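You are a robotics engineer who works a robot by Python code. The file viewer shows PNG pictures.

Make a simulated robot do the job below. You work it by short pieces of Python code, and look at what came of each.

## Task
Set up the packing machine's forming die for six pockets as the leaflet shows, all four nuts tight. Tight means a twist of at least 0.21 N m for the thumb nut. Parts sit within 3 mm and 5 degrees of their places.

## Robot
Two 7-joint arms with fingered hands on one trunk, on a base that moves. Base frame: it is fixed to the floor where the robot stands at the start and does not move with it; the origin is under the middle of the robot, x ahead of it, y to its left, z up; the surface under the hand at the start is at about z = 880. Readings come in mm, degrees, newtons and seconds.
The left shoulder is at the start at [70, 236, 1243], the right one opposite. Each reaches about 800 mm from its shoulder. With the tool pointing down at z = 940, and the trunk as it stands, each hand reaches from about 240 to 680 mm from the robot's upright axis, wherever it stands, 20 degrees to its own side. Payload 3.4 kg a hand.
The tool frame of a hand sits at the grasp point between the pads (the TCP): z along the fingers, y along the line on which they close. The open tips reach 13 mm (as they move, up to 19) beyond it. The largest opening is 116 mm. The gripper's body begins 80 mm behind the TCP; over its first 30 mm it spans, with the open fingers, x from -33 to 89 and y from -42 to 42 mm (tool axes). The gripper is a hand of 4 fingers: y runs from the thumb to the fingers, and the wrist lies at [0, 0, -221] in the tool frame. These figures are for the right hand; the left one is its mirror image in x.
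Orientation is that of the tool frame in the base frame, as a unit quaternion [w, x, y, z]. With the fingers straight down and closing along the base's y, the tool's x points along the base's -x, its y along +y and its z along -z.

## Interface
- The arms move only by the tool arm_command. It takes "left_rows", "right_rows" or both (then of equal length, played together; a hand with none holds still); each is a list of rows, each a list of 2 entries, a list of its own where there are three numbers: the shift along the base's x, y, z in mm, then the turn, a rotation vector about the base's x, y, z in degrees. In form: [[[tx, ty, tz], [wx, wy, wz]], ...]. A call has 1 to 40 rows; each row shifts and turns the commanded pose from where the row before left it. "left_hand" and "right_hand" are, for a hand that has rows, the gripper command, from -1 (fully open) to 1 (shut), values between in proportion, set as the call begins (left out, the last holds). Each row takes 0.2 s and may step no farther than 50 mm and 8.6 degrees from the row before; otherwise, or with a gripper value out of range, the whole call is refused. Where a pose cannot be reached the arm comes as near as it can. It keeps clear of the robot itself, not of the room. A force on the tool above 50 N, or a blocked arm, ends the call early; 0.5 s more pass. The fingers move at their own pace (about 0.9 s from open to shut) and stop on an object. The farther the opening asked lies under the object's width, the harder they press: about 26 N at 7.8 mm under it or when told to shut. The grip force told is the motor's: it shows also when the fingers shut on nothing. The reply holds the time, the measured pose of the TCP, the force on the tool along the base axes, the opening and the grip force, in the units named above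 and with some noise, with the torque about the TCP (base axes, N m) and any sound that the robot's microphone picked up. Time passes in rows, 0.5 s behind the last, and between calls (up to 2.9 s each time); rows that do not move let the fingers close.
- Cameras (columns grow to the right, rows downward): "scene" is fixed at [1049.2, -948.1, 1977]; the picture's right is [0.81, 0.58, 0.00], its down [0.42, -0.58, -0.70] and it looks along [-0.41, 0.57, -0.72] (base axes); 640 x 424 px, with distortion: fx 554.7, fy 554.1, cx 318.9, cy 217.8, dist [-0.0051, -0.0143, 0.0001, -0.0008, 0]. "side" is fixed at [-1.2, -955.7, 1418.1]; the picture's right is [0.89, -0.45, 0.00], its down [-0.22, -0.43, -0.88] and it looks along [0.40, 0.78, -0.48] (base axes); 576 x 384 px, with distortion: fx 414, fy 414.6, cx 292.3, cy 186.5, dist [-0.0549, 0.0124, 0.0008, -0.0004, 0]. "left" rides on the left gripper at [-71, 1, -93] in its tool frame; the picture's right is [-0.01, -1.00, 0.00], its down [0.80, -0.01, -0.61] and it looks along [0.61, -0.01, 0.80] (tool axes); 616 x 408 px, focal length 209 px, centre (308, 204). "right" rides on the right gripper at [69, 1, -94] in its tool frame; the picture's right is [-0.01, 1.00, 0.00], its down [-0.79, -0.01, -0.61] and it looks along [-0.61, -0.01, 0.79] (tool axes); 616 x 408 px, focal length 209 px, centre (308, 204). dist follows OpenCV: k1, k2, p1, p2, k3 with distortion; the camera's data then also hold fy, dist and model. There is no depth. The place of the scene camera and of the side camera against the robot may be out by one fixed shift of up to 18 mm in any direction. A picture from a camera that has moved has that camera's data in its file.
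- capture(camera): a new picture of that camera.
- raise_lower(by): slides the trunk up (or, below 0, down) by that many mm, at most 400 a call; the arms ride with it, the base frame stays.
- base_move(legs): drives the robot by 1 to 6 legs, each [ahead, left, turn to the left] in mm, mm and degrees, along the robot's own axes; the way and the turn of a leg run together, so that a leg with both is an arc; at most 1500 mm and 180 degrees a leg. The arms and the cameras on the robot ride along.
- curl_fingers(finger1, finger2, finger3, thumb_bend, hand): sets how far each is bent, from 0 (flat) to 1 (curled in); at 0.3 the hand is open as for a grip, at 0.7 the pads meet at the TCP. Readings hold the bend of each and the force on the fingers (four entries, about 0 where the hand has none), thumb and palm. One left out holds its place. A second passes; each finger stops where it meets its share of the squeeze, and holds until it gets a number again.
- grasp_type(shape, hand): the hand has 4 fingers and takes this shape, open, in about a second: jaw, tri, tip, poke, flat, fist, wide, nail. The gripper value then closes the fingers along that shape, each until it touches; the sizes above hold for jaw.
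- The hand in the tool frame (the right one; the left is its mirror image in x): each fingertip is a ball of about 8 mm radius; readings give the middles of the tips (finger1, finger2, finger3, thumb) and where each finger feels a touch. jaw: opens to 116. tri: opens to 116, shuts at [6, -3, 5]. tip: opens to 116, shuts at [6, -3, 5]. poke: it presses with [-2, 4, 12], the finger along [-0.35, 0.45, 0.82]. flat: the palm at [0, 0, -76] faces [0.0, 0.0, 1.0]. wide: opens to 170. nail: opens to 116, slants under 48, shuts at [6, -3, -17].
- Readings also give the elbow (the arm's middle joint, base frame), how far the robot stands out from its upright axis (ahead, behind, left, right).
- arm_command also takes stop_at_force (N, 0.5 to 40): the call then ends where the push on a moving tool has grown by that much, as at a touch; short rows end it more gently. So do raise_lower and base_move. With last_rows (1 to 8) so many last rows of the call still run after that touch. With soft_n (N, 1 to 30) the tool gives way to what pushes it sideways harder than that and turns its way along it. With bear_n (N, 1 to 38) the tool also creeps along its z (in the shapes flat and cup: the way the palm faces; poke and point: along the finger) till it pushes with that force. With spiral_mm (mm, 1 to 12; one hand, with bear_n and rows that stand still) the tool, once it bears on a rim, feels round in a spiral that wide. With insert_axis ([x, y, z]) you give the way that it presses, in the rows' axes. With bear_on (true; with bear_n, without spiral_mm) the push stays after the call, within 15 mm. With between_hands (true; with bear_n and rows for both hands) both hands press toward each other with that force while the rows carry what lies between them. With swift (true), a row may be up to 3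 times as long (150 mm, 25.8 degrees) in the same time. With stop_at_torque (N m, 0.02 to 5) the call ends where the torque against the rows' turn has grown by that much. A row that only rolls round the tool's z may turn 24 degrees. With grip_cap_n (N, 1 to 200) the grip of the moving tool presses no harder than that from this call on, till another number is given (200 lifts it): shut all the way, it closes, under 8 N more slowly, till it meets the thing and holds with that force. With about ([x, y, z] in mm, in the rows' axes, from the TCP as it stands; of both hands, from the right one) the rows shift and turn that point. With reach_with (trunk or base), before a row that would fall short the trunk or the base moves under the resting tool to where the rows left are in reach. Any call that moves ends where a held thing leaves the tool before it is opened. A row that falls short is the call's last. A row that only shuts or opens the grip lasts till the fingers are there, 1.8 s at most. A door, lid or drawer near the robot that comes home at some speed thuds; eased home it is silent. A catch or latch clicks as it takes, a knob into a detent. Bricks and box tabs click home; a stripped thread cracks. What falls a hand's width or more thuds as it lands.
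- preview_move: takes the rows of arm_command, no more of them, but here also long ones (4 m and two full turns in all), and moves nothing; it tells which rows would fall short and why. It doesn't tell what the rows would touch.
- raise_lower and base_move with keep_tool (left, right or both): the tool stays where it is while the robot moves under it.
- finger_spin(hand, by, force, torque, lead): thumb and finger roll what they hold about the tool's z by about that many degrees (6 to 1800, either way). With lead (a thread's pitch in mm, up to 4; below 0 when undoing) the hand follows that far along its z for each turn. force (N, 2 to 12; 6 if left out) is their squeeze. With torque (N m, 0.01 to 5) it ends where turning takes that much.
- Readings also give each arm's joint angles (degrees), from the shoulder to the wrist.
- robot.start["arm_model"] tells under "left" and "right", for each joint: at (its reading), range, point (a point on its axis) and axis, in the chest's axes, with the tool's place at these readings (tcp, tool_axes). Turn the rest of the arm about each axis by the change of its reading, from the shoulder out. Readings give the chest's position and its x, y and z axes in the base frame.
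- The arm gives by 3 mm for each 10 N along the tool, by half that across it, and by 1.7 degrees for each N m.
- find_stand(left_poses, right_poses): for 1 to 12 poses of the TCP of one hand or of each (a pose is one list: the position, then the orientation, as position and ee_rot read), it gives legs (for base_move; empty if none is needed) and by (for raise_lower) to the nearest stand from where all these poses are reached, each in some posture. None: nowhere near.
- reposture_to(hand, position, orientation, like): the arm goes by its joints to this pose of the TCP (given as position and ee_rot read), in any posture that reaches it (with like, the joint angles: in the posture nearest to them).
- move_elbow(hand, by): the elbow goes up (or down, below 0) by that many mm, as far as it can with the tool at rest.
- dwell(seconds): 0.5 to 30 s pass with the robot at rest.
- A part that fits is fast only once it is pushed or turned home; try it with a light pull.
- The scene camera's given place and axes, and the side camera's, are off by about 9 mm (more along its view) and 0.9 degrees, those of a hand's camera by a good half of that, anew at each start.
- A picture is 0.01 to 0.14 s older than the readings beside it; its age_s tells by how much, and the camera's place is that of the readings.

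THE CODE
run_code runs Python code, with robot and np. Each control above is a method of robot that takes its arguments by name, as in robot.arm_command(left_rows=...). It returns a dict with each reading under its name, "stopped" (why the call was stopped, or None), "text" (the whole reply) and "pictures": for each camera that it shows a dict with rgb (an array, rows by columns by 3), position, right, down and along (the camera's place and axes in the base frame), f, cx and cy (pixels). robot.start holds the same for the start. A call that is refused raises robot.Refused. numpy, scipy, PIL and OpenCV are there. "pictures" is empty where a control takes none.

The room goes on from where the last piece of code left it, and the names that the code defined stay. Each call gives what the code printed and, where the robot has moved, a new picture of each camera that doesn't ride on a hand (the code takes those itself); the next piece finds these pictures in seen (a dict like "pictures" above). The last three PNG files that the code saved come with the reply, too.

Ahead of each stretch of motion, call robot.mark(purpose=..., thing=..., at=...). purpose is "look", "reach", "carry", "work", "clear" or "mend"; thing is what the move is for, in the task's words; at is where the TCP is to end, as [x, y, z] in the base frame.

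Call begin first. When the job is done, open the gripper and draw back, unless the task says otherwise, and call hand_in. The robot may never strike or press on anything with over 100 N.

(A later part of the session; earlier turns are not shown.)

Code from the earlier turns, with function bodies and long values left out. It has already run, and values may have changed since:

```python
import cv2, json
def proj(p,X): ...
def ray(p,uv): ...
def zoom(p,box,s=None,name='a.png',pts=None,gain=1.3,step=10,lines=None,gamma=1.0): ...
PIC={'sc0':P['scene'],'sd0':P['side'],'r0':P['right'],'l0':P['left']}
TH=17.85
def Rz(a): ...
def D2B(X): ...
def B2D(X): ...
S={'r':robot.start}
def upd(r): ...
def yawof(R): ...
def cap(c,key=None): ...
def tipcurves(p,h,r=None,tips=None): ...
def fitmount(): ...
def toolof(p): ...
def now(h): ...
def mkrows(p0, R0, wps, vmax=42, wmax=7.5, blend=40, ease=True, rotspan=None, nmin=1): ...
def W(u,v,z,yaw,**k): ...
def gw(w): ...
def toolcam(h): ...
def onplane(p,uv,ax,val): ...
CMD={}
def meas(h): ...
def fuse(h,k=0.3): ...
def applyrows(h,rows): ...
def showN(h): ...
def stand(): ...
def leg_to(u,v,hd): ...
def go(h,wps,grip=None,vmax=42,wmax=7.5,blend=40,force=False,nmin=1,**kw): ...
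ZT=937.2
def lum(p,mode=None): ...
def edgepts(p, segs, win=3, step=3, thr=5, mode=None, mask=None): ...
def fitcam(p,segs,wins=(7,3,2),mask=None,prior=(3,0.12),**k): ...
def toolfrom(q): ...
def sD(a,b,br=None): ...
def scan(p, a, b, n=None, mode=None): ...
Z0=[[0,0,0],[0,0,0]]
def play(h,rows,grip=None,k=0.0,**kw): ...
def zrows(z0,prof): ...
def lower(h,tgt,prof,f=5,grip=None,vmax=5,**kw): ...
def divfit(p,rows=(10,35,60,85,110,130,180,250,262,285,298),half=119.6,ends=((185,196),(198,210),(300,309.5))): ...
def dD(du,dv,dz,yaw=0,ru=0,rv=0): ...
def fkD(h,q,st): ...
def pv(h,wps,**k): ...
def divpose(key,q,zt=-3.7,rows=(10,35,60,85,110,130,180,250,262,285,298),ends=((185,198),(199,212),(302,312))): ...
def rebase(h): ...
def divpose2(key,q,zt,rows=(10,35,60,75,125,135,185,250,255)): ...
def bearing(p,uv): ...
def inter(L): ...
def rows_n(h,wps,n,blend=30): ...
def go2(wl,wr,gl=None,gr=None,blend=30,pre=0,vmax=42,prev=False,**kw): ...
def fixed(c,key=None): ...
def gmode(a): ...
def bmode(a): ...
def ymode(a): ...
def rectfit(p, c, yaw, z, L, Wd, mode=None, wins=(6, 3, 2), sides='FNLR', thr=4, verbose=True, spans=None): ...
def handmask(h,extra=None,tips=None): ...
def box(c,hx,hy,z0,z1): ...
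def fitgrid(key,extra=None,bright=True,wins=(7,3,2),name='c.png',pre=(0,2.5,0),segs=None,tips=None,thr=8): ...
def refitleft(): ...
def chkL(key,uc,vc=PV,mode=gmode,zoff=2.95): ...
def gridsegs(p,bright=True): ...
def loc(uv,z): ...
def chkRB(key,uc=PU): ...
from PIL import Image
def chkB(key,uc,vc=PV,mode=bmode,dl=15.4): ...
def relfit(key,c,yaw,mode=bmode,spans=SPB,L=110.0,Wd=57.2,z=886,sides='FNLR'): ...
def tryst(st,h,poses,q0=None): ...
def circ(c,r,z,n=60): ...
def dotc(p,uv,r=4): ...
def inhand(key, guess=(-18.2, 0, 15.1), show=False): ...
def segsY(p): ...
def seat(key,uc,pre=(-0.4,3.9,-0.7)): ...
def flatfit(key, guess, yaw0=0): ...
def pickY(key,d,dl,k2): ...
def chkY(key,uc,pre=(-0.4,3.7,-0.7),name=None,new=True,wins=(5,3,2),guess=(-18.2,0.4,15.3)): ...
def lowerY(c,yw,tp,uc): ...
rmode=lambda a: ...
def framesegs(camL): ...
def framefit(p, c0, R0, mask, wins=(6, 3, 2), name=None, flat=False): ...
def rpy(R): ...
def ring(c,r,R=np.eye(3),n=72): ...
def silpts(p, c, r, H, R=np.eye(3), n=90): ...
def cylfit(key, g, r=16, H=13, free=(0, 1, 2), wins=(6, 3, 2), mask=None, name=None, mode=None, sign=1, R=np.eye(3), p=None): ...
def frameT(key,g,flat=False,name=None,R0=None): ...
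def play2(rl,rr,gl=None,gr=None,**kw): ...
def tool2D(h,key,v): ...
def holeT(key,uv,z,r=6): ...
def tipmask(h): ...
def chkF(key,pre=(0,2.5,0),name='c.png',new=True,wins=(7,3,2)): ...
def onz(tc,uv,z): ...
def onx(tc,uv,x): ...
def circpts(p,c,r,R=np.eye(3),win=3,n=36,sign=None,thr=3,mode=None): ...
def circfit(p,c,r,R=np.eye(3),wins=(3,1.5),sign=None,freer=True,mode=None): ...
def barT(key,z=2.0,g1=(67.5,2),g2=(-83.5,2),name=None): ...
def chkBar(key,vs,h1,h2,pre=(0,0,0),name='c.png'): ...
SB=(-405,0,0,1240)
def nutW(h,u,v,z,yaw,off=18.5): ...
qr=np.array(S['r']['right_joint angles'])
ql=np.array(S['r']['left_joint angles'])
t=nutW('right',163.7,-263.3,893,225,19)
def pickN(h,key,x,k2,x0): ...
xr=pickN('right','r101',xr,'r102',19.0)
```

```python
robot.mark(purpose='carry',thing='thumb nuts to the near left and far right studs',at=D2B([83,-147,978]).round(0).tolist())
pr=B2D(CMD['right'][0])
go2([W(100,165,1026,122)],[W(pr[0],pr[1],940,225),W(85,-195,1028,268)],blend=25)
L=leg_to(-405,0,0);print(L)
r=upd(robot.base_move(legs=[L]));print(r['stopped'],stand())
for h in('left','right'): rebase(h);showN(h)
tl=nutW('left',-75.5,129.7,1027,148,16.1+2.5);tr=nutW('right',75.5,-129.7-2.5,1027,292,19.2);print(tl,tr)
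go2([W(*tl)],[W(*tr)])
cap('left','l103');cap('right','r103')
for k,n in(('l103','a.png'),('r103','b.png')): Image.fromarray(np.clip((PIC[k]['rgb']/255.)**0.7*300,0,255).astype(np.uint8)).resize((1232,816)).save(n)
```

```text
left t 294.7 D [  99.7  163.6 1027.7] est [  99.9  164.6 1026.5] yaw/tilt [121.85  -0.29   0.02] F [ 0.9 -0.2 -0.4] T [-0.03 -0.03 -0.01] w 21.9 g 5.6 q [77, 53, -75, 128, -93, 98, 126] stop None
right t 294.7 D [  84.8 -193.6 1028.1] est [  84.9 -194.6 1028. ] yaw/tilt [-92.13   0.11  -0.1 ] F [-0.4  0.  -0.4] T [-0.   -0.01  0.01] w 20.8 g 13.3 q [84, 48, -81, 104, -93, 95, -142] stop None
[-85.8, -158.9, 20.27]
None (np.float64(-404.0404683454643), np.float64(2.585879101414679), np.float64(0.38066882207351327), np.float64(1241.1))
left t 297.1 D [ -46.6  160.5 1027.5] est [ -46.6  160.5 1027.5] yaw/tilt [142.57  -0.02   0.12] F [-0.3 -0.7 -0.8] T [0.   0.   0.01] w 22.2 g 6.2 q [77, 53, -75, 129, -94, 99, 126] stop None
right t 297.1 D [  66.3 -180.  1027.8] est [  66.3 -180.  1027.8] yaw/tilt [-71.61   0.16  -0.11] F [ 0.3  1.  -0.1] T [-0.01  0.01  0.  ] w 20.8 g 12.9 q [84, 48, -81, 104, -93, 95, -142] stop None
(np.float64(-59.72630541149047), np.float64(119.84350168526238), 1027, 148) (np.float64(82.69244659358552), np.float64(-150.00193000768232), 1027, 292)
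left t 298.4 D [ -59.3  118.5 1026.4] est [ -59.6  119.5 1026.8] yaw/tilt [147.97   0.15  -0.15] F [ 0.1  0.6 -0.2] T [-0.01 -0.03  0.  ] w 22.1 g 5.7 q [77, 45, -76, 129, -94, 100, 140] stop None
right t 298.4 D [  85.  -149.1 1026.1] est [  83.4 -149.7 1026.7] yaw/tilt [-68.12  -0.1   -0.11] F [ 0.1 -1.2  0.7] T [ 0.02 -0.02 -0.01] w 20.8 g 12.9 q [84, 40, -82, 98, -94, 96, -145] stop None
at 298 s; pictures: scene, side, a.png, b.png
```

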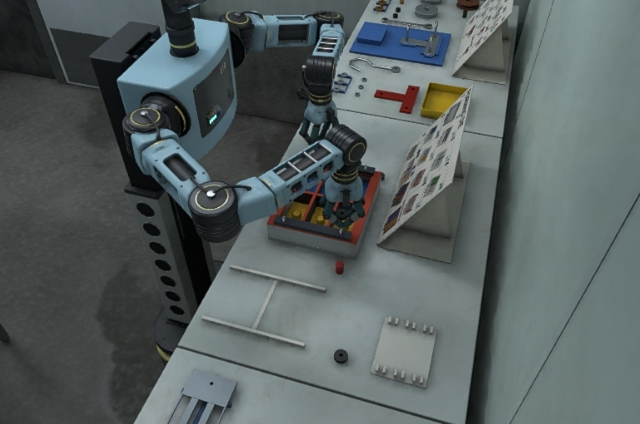

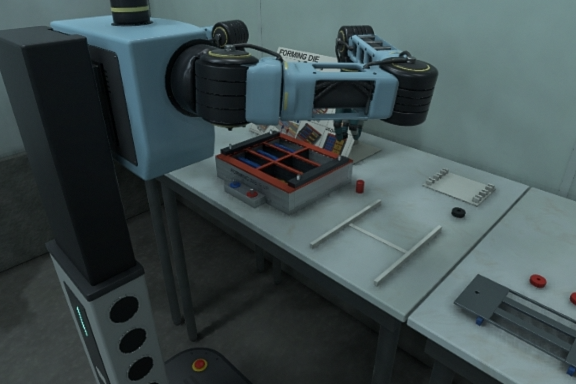

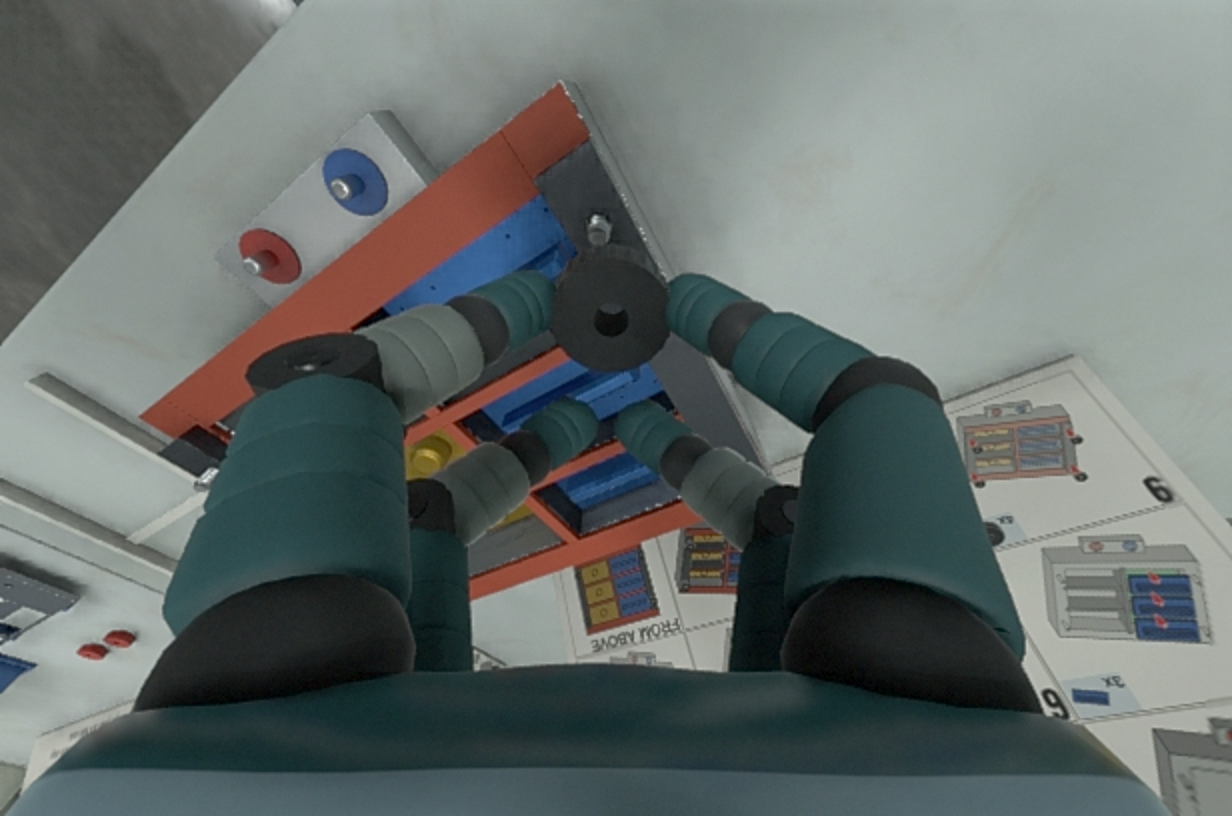

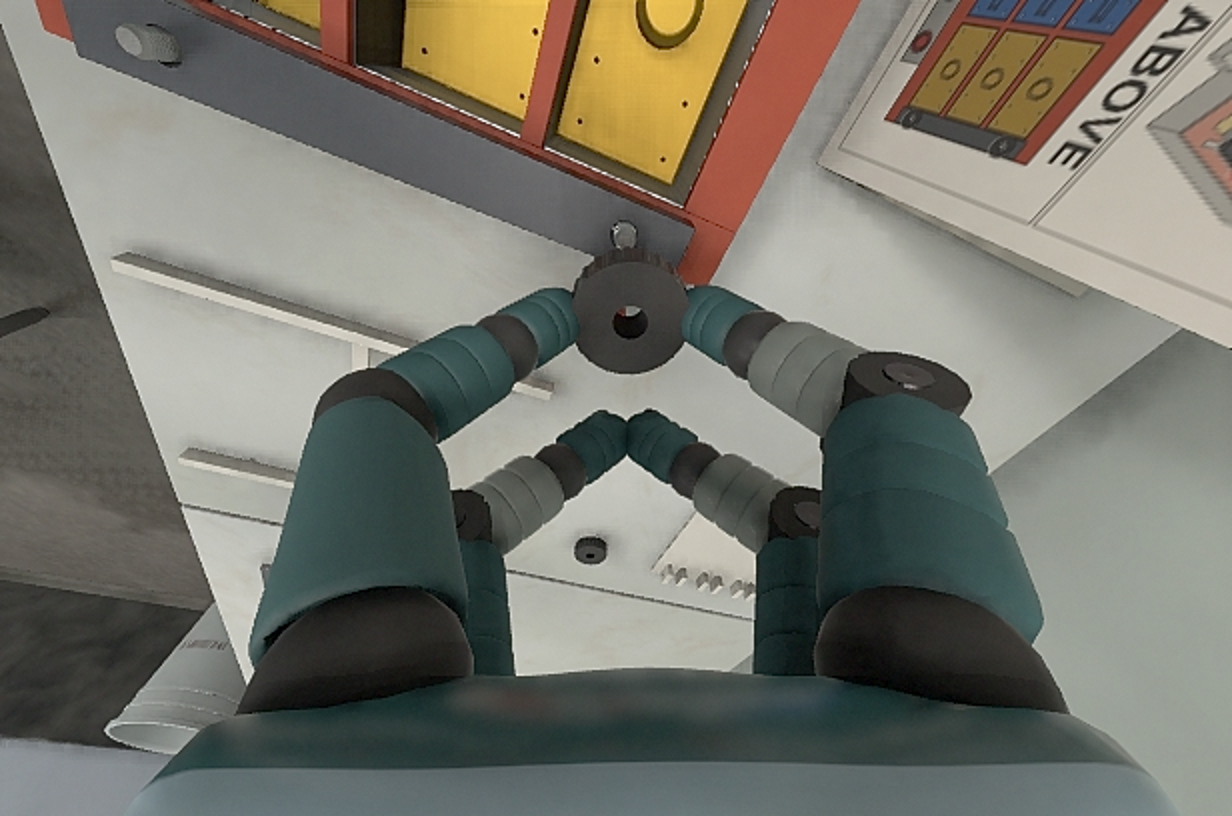

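```python
def nutpose(key,g,name=None):
    h=PIC[key]['cam'];x=cylfit(key,g,r=15.32,H=9.8,free=(0,1,2),mask=tipmask(h),sign=None,wins=(3,1.5))
    return x[:3]
def barmask(tc,c,R):
    m=np.zeros((408,616),np.uint8)
    for s in(-1,1):
        for u0 in np.arange(-102,102,17):
            X=np.array([c+R@np.array([a,s*129.7+b,z]) for a in(u0,u0+17) for b in(-12.5,12.5) for z in(0,11.5)])
            if ((X-tc['position'])@tc['along']).min()>10: cv2.fillPoly(m,[cv2.convexHull(proj(tc,X).round().astype(np.int32))],1)
    return cv2.dilate(m,np.ones((5,5),np.uint8))>0
def frameH(key,xn,pre=(0,0,0),name=None,wins=(8,4,2),init=None):
    h=PIC[key]['cam'];tc=toolcam(h);tc['rgb']=PIC[key]['rgb'];tp,tR=toolof(PIC[key]);tp=tp+Rz(TH)@np.array(pre,float)
    c,R=tR.T@(D2B([0,0,ZT+4])-tp),tR.T@Rz(TH)
    hm=handmask(h,None if xn is None else np.vstack([ring(xn,16),ring(xn+[0,0,10],16)]))
    for w in (wins,(3,2)):
        c,R=framefit(tc,c,R,hm|barmask(tc,c,R),wins=w,name=name,flat=True)
    print('tool by frame',(R.T@(-c)+[0,0,ZT+4]).round(2),'reading',B2D(toolof(PIC[key])[0]).round(1));return tc,c,R
def showstud(tc,s,xn,R,half=22,sc=14):
    uv=proj(tc,s);x0,y0=int(uv[0])-half,int(uv[1])-half
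    return zoom(tc,(x0,y0,x0+2*half,y0+2*half),sc,None,step=0,gamma=0.6,lines=[proj(tc,ring(s,3.1,R)),proj(tc,ring(s-R[:,2]*11.2,4.9,R))])
def hcat(ims,name):
    im=Image.new('RGB',(sum(i.width for i in ims),max(i.height for i in ims)));x=0
    for i in ims: im.paste(i,(x,0));x+=i.width
    im.save(name)
xl=nutpose('l103',(-16,-0.4,1.4));xr=nutpose('r103',(19.1,0.6,0.3))
tcl,cl,Rl=frameH('l103',xl,name='b.png');tcr,cr,Rr=frameH('r103',xr,pre=(-1,2.5,0),name='c.png')
sl=cl+Rl@np.array([-75.5,129.7,22.4]);sr=cr+Rr@np.array([75.5,-129.7,22.4])
print('L',(Rl.T@(sl-xl)).round(2),'R',(Rr.T@(sr-xr)).round(2))
hcat([showstud(tcl,sl,xl,Rl),showstud(tcr,sr,xr,Rr)],'a.png');print(proj(tcl,sl),proj(tcr,sr))
```

```text
cyl [-16.17  -0.35   0.7   15.32   9.8 ] n 49 med 0.18
cyl [19.25  0.9   0.18 15.32  9.8 ] n 49 med 0.1
n 148 rms 0.28
n 147 rms 0.28
tool by frame [ -56.27  122.87 1023.03] reading [ -59.3  118.5 1026.4]
n 157 rms 0.32
n 156 rms 0.31
tool by frame [  82.4  -148.56 1024.64] reading [  85.  -149.1 1026.1]
L [ -5.7   -2.02 -58.7 ] R [ -0.54   0.67 -60.84]
[299.96492764 118.34872777] [312.12765222 123.32278564]
at 298 s; pictures: b.png, c.png, a.png
```

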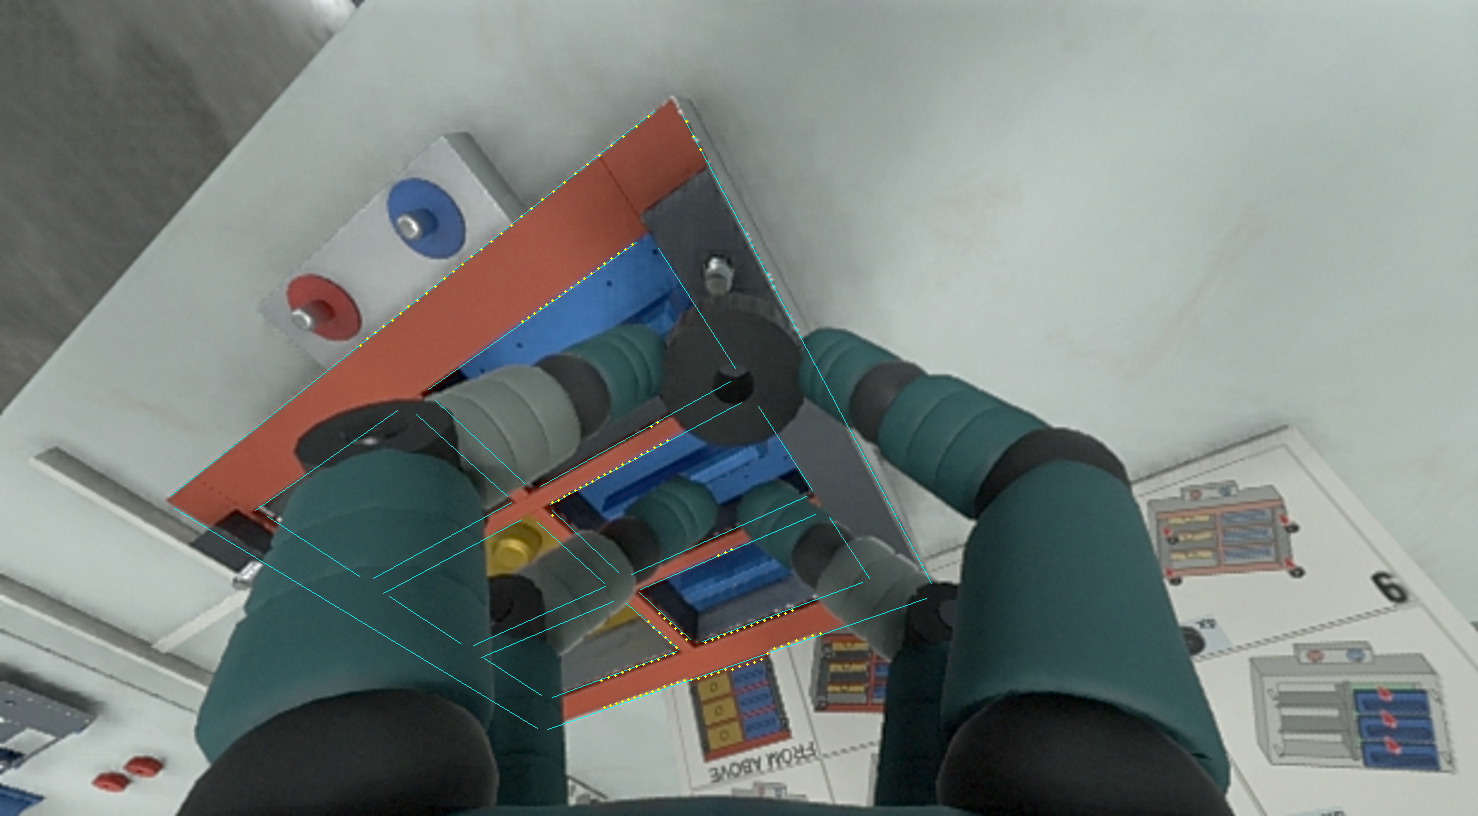

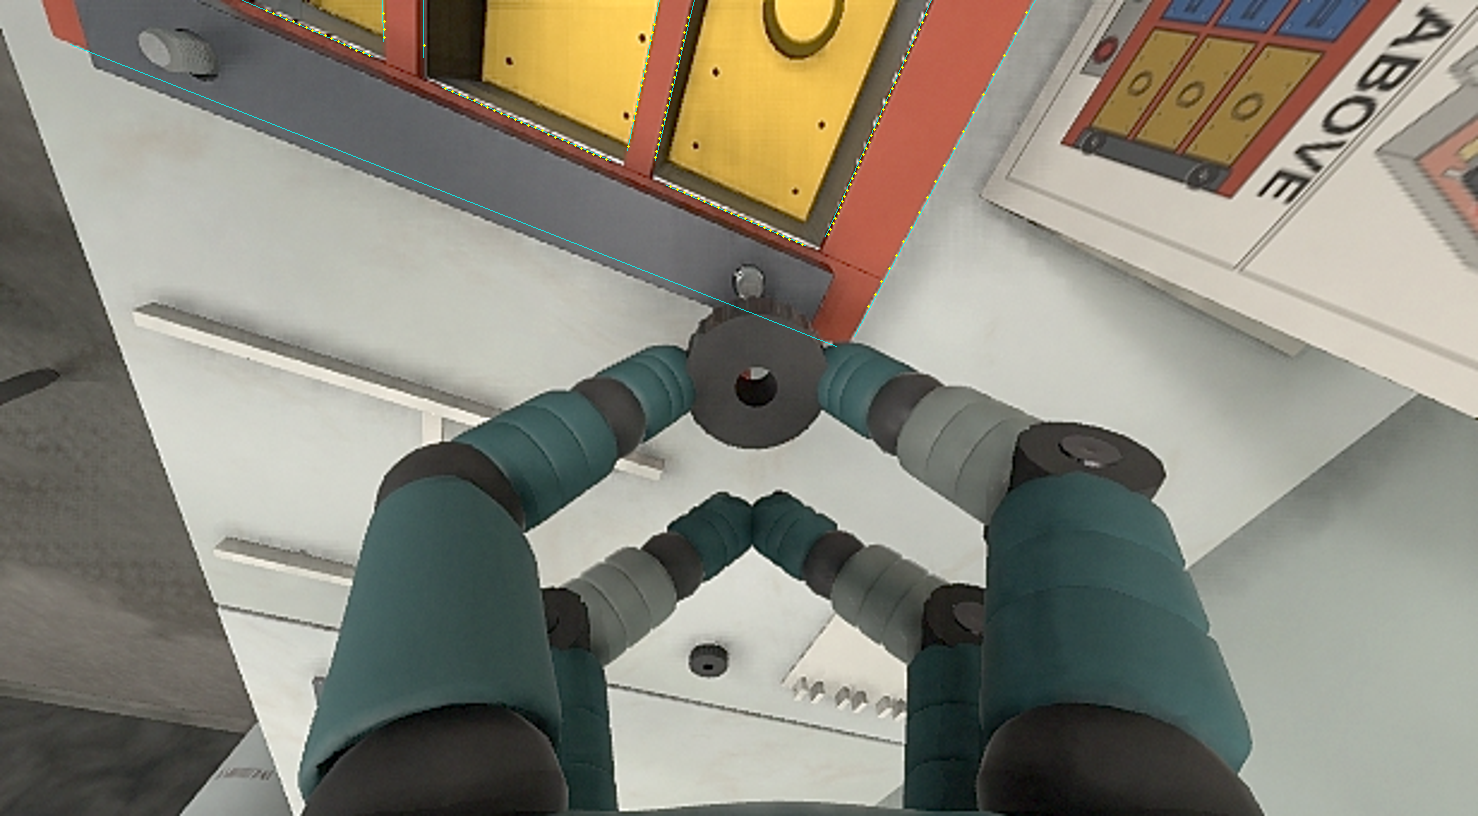

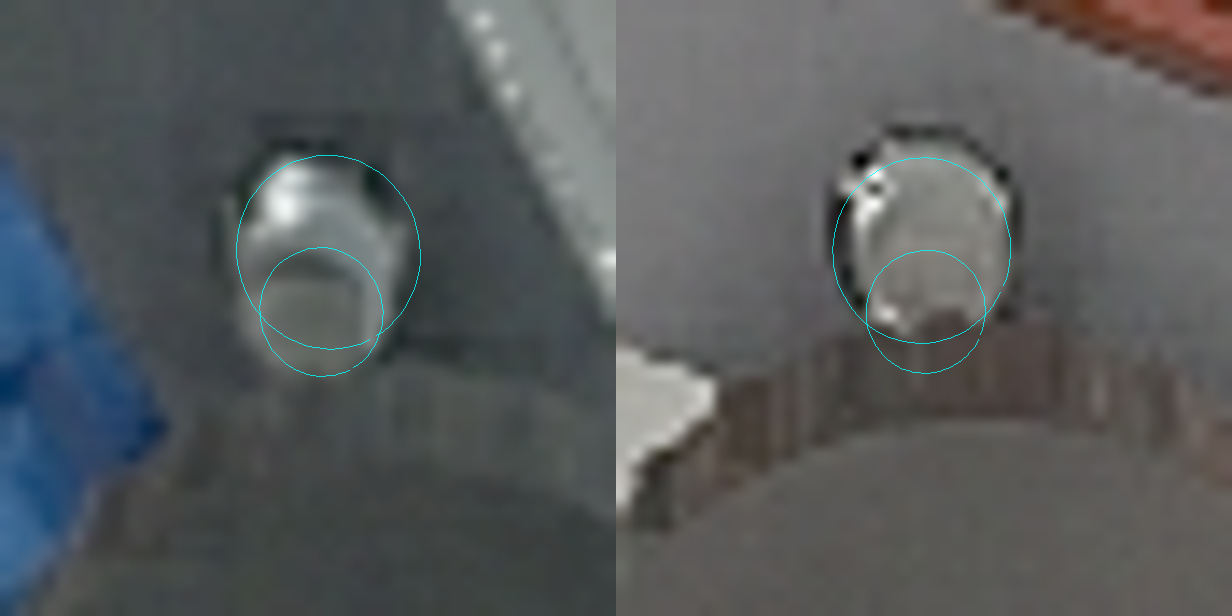

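```python
def studfix(tc,c,R,s,dpx):
    u=proj(tc,s)+np.array(dpx);d_=ray(tc,u);n=R[:,2];X=tc['position']+d_*((s-tc['position'])@n)/(d_@n);return R.T@(X-c)
SL=studfix(tcl,cl,Rl,sl,(-12/14,8/14));SR=studfix(tcr,cr,Rr,sr,(8/14,-40/14));print(SL.round(2),SR.round(2))
eL=Rl.T@(cl+Rl@SL-xl);eR=Rr.T@(cr+Rr@SR-xr);print(eL.round(2),eR.round(2))
def shownut(key,x,R=np.eye(3),sc=7):
    tc=toolcam(PIC[key]['cam']);tc['rgb']=PIC[key]['rgb'];uv=proj(tc,x);x0,y0=int(uv[0])-36,int(uv[1])-46
    return zoom(tc,(x0,y0,x0+72,y0+80),sc,None,step=0,gamma=0.45,gain=1.5,lines=[proj(tc,ring(x,15.0,R)),proj(tc,ring(x,4.35,R)),proj(tc,ring(x+R[:,2]*13,4.35,R))])
hcat([shownut('r102g',np.array([19.15,0.62,0.04])),shownut('r103',xr),shownut('l103',xl)],'a.png')
hcat([shownut('l85',np.array([-17.32,0.57,1.03])),shownut('l86',np.array([-16.78,0.06,2.15])),shownut('l101',np.array([-16.08,-0.47,1.38]))],'b.png')
```

```text
[-75.48 128.97  22.4 ] [  75.14 -127.69   22.4 ]
[ -5.68  -2.75 -58.7 ] [ -0.9    2.68 -60.84]
at 298 s; pictures: a.png, b.png
```

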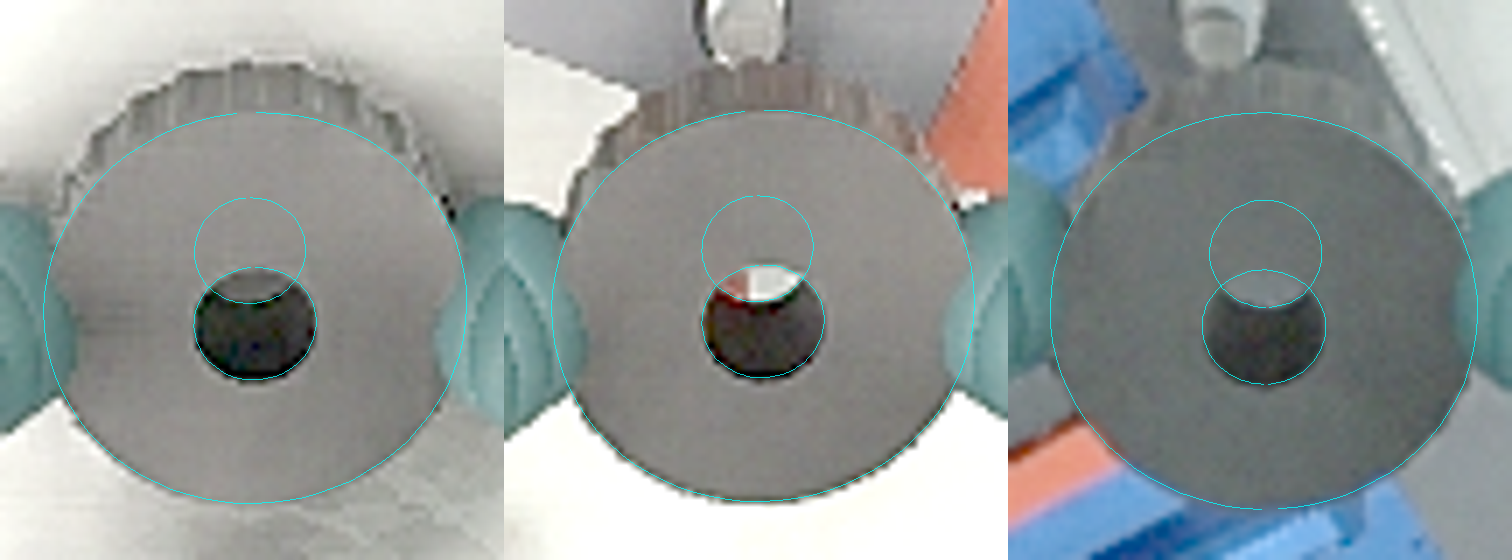

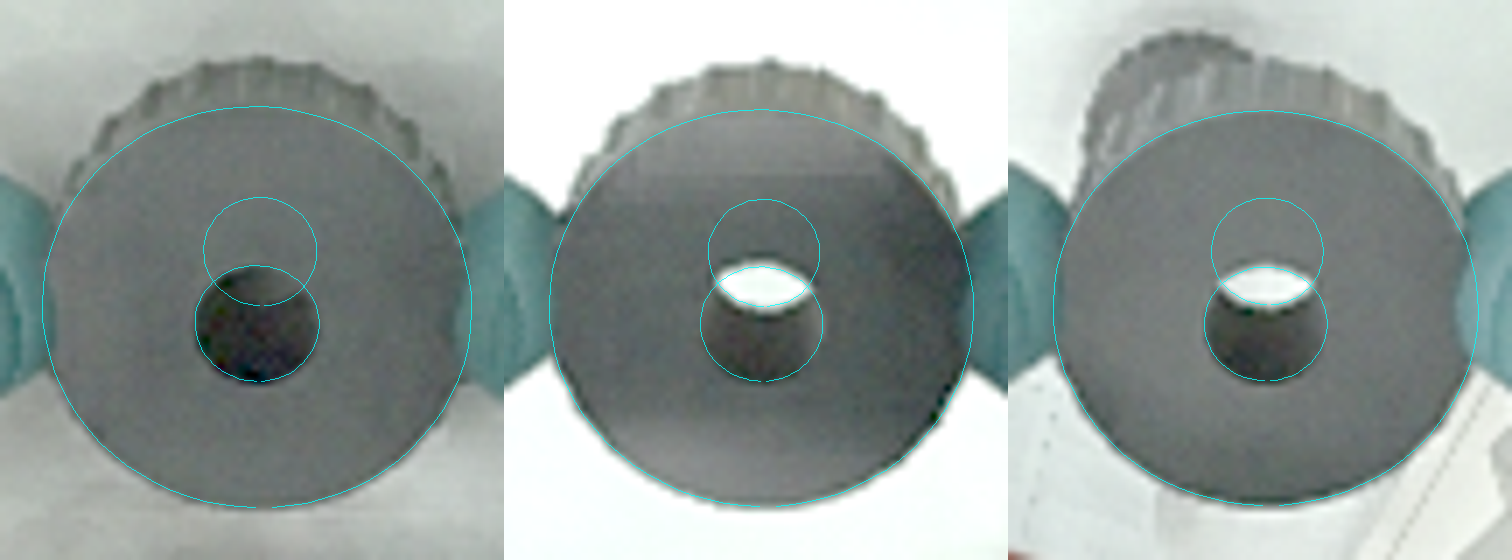

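```python
def desc(e,dz): return [dD(e[0]*0.6,e[1]*0.6,dz*0.2),dD(e[0]*0.4,e[1]*0.4,dz*0.4),dD(0,0,dz*0.28),dD(0,0,dz*0.12)]
play2(desc(eL,-41),desc(eR,-43))
def chkN(h,key,xg,SS,pre,name):
    cap(h,key);x=nutpose(key,xg);tc,c,R=frameH(key,x,pre=pre,name=name);e=R.T@(c+R@SS-x);print(h,'stud-nut',e.round(2),'gap',round(-e[2]-13.2,1));return x,e
xl,eL=chkN('left','l104',xl,SL,(3,4.4,-3),'b.png');xr,eR=chkN('right','r104',xr,SR,(-2.6,0.5,-1.5),'c.png')
hcat([shownut('l104',xl),shownut('r104',xr)],'a.png')
```

```text
left t 299.9 D [-64.3 117.2 985.1] est [-65.3 116.7 985.8] yaw/tilt [148.04   0.19  -0.19] F [-0.5 -0.  -1.2] T [-0.01 -0.01 -0.01] w 22.1 g 5.6 q [73, 45, -80, 129, -101, 96, 140] stop None
right t 299.9 D [  81.8 -145.9  984.7] est [  82.5 -147.   983.7] yaw/tilt [-68.11  -0.14  -0.18] F [ 0.4 -1.1 -0.9] T [-0.01 -0.02  0.01] w 20.8 g 13.3 q [80, 40, -84, 98, -97, 91, -144] stop None
cyl [-16.23  -0.56   0.13  15.32   9.8 ] n 38 med 0.27
n 158 rms 0.53
n 158 rms 0.62
tool by frame [-62.05 119.64 981.17] reading [-64.3 117.2 985.1]
left stud-nut [  0.06   0.3  -17.36] gap 4.2
cyl [19.09  0.91  0.37 15.32  9.8 ] n 48 med 0.11
n 156 rms 0.29
n 159 rms 0.28
tool by frame [  80.38 -146.27  981.38] reading [  81.8 -145.9  984.7]
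right stud-nut [  1.05   0.52 -17.36] gap 4.2
at 300 s; pictures: scene, side, b.png, c.png, a.png
```

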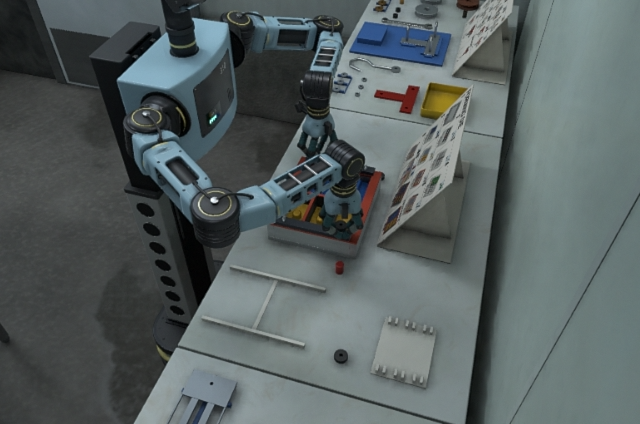

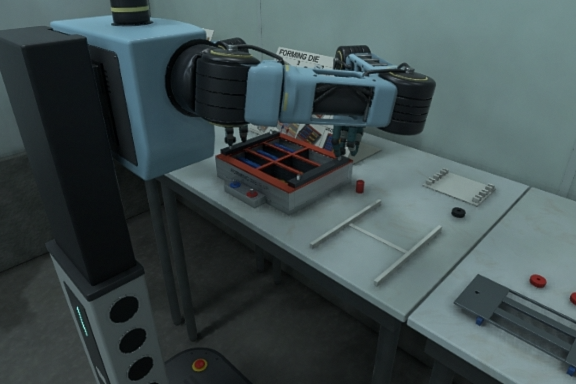

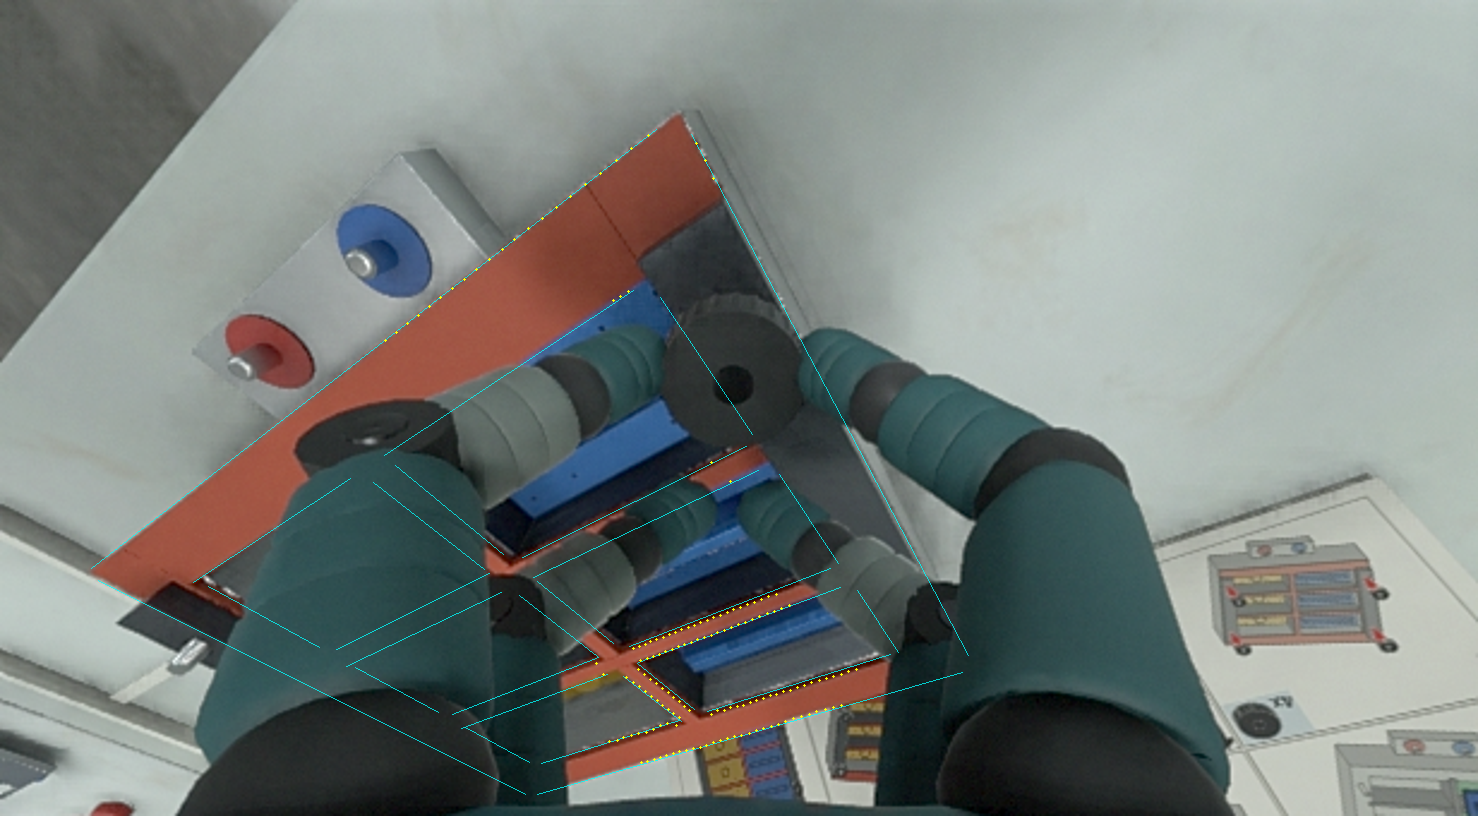

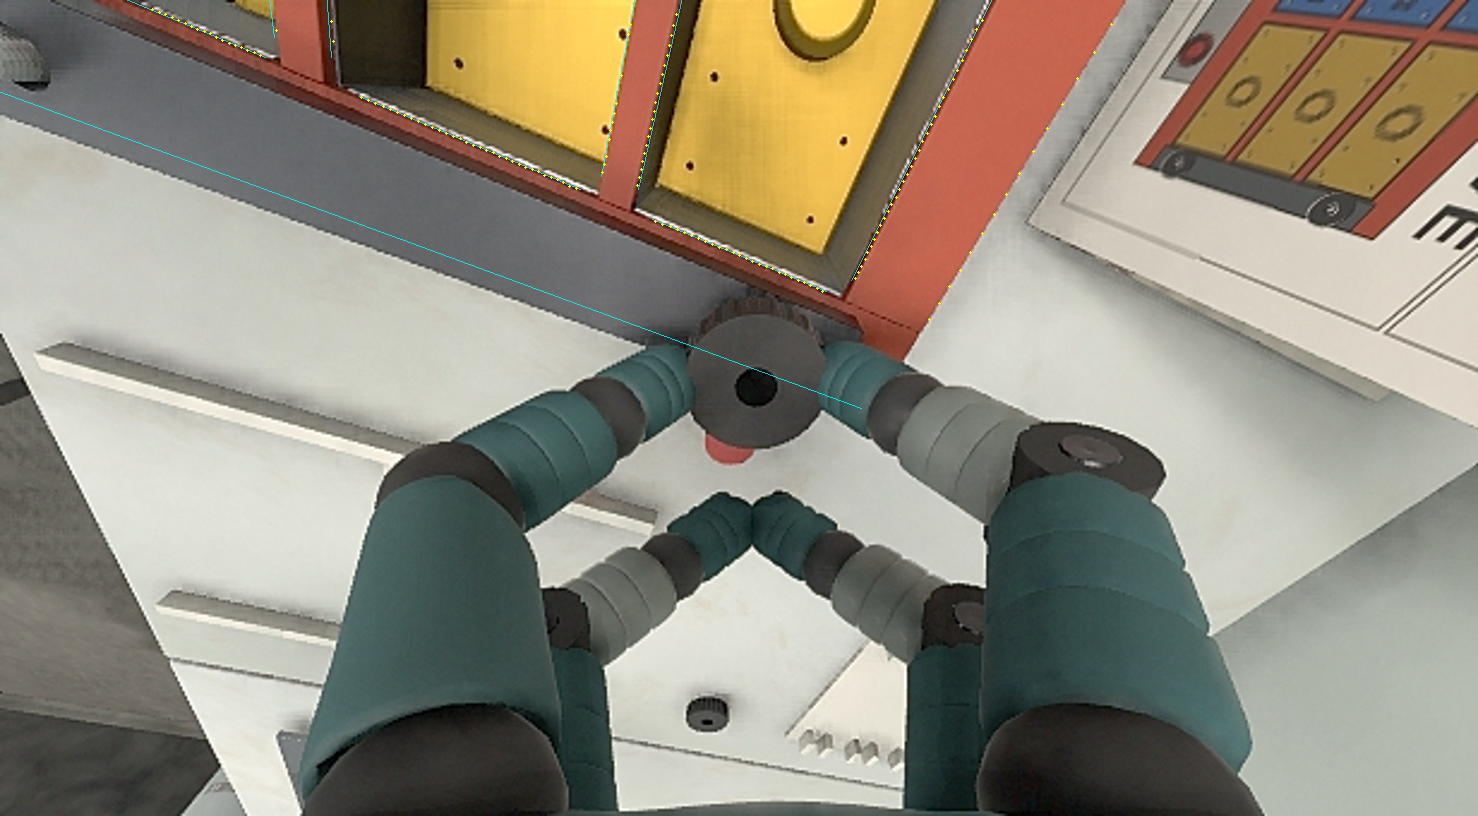

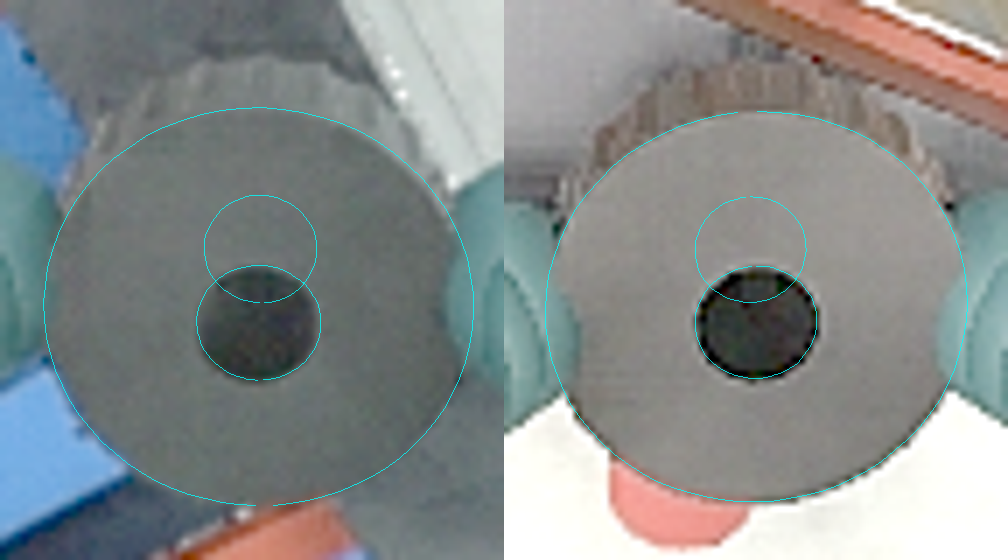

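```python
play('left',[dD(0.05,0.25,-1.0)]+[dD(0,0,-1.0)]*11,stop_at_force=2.5)
xl2,eL=chkN('left','l105',xl,SL,(2.5,3,-3.5),None);hcat([shownut('l105',xl2)],'a.png');print(S['r']['left_finger forces'])
```

```text
left t 302.8 D [-66.4 118.7 976.2] est [-65.5 119.1 975.2] yaw/tilt [147.95  -0.    -0.21] F [-1.6  0.1 -1.4] T [-0.01  0.    0.06] w 21.0 g 6.6 q [72, 45, -81, 129, -103, 95, 140] stop stopped in row 12 (left hand): the force on the tool changed by as much as was asked; the commanded pose now lies on the row's line, as far along as the tool got
    stopped in row 12 (left hand) the force on the tool changed by as much as was asked; the commanded pose now lies on the row's line, as far along as the tool got
cyl [-15.69  -0.08   1.45  15.32   9.8 ] n 26 med 0.21
n 141 rms 1.17
n 142 rms 1.16
tool by frame [-62.87 120.75 970.99] reading [-66.4 118.7 976.2]
left stud-nut [ 0.69 -0.08 -5.89] gap -7.3
[7.0, 0.1, 0.0, 0.0, 7.3, 0.0]
at 303 s; pictures: scene, side, a.png
```

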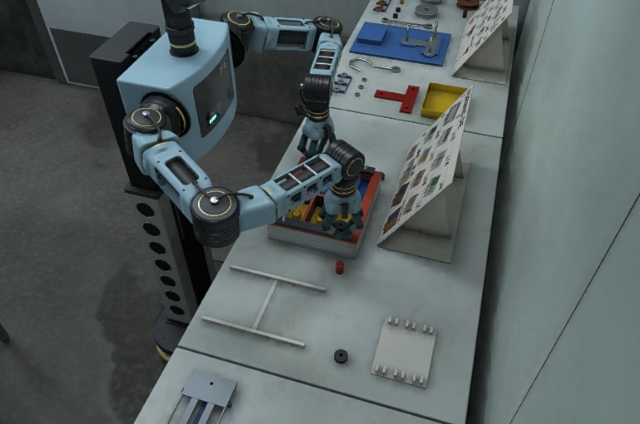

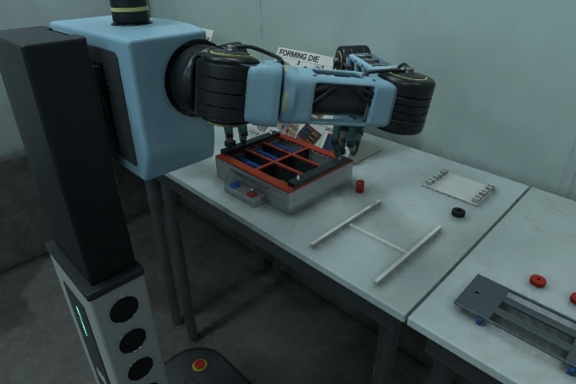

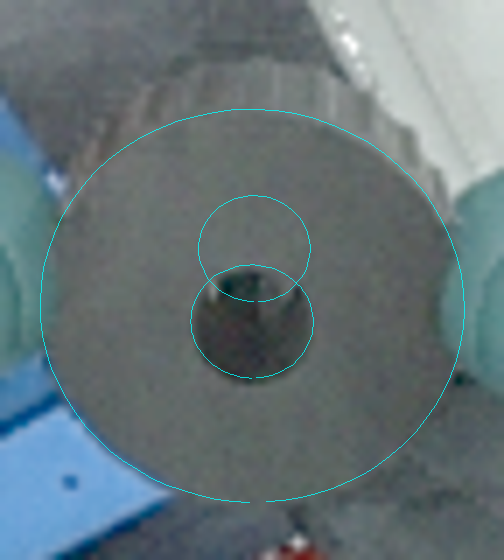

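```python
def ab(h,x): 
    R=now(h)[1];return (R@np.array([x[0],x[1],0])).round(2).tolist()
def turn(h,deg,step,xa,dz=0,grip=None,pre=0,**kw):
    n=int(np.ceil(abs(deg)/step-1e-6));rows=[Z0]*pre+[[[0,0,round(dz/n,3)],[0,0,round(deg/n,3)]]]*n
    a={h+'_rows':rows,'about':ab(h,xa)}
    if grip is not None:a[h+'_hand']=grip
    r=upd(robot.arm_command(**a,**kw));rebase(h);showN(h);return r
robot.mark(purpose='work',thing='near left thumb nut, screw it down',at=D2B([-66,119,966]).round(0).tolist())
AL=(-17.0,0.0)
try: r=turn('left',-280,14,AL,bear_n=3,stop_at_torque=0.2)
except robot.Refused as e: print('refused',e)
print(S['r']['text'][:900])
cap('left','l106');Image.fromarray(np.clip((PIC['l106']['rgb']/255.)**0.7*300,0,255).astype(np.uint8)).resize((1232,816)).save('b.png')
```

```text
refused row 1 steps farther than a row can; nothing moved
clock: 302.8
left_position: [330.2, 40.4, 975.4]
left_ee_rot: [0.001, 0.993, -0.12, 0.0]
left_contact_force: [-1.6, -0.4, -1.4]
left_wrist_torque: [-0.01, 0.0, 0.06]
left_width: 21.0
left_gripper_force: 6.6
left_shape: tip
left_bend: [0.62, 0.7, 0.71, 0.62]
left_finger forces: [7.0, 0.1, 0.0, 0.0, 7.3, 0.0]
left_fingertips: [[-19.0, 20.6, 5.1], [19.2, 8.2, 0.9], [18.9, -7.9, 1.0], [-17.9, -19.5, 4.7]]
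left_touch: [[-16.9, 14.8, 5.5], -, -, [-15.9, -15.2, 5.2]]
left_joint angles: [71.5, 45.4, -80.8, 128.9, -102.8, 94.7, 139.6]
left_elbow: [168.5, 296.1, 1181.2]
right_position: [549.0, -166.5, 984.6]
right_ee_rot: [0.0, 0.422, 0.907, -0.001]
right_contact_force: [-0.8, 0.7, 0.5]
right_wrist_torque: [0.0, 0.01, -0.02]
right_width: 20.8
right_gripper_force: 13.2
right_shape: jaw
right_bend: [0.62, 0.72, 0.72, 0.62]
right_finger forces: [13.2, 0.1, 0.1, 0.0, 13.1, 0.0]
right_fingertips: [[19.
at 303 s; pictures: scene, side, b.png
```

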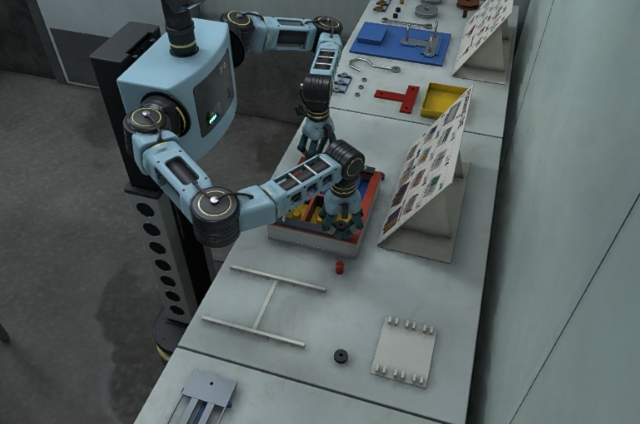

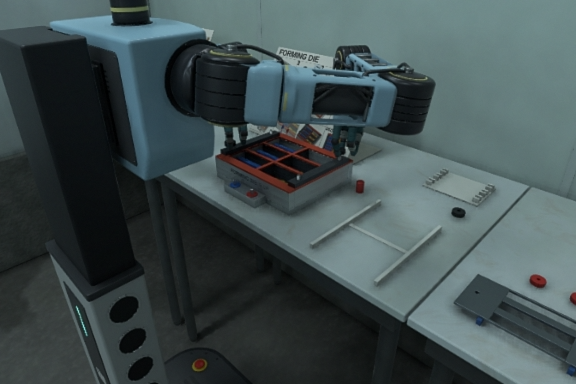

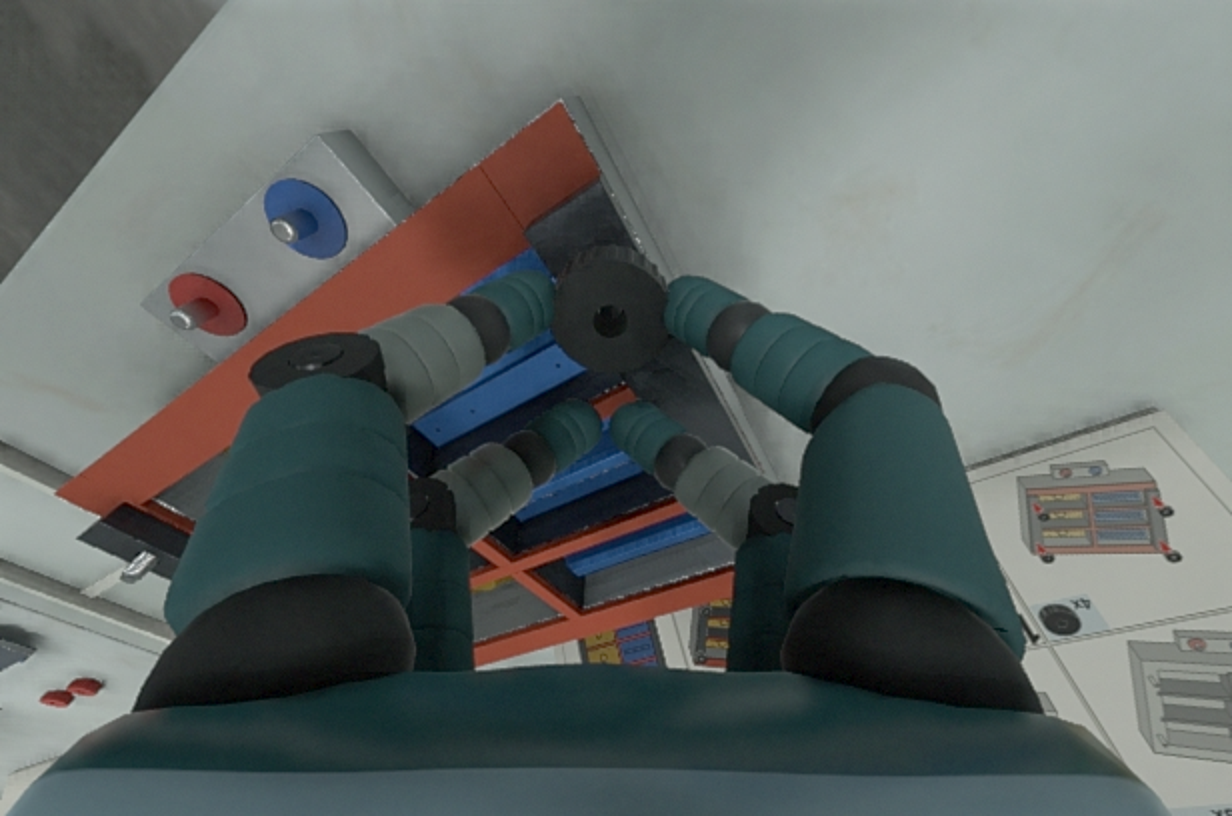

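```python
AL=(-16.6,0.0)
r=turn('left',-280,8.5,AL,bear_n=3,stop_at_torque=0.2)
print(S['r']['text'][:800])
cap('left','l106');Image.fromarray(np.clip((PIC['l106']['rgb']/255.)**0.7*300,0,255).astype(np.uint8)).resize((1232,816)).save('b.png')
xl2=nutpose('l106',xl);hcat([shownut('l106',xl2)],'a.png')
```

```text
left t 310.3 D [-66.7 134.8 972.9] est [-66.7 134.8 972.9] yaw/tilt [-131.96   -0.14    0.02] F [-2.1 -2.   1.3] T [0.   0.04 0.03] w 21.2 g 13.3 q [80, 51, -90, 131, -99, 88, -142] stop None
clock: 310.3
left_position: [321.4, 59.6, 973.2]
left_ee_rot: [0.0, 0.837, 0.547, -0.002]
left_contact_force: [-1.4, -2.6, 1.3]
left_wrist_torque: [-0.01, 0.04, 0.03]
left_width: 21.2
left_gripper_force: 13.3
left_shape: tip
left_bend: [0.62, 0.72, 0.72, 0.62]
left_finger forces: [11.7, 0.1, 0.0, 0.0, 13.1, 0.1]
left_fingertips: [[-19.2, 19.2, 4.3], [18.8, 7.4, 0.1], [18.6, -5.0, 0.2], [-19.2, -18.4, 3.7]]
left_touch: [[-16.5, 13.8, 4.0], -, -, [-17.0, -13.9, 3.7]]
left_joint angles: [80.4, 50.7, -90.1, 131.1, -99.4, 88.3, -141.8]
left_elbow: [148.8, 312.9, 1207.5]
right_position: [547.4, -166.8, 985.0]
right_ee_rot: [0.0, 0.422, 0.907, -0.001]
right_contact_force: [-0.4, 0.0, -1.5]
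right_wrist_torque: [0.0, -0.03, 0.01]
right_width: 20.9
right_gripper_force: 12.9
right_shape: jaw
right_be
cyl [-14.67   0.2    0.21  15.32   9.8 ] n 42 med 0.09
at 310 s; pictures: scene, side, b.png, a.png
```

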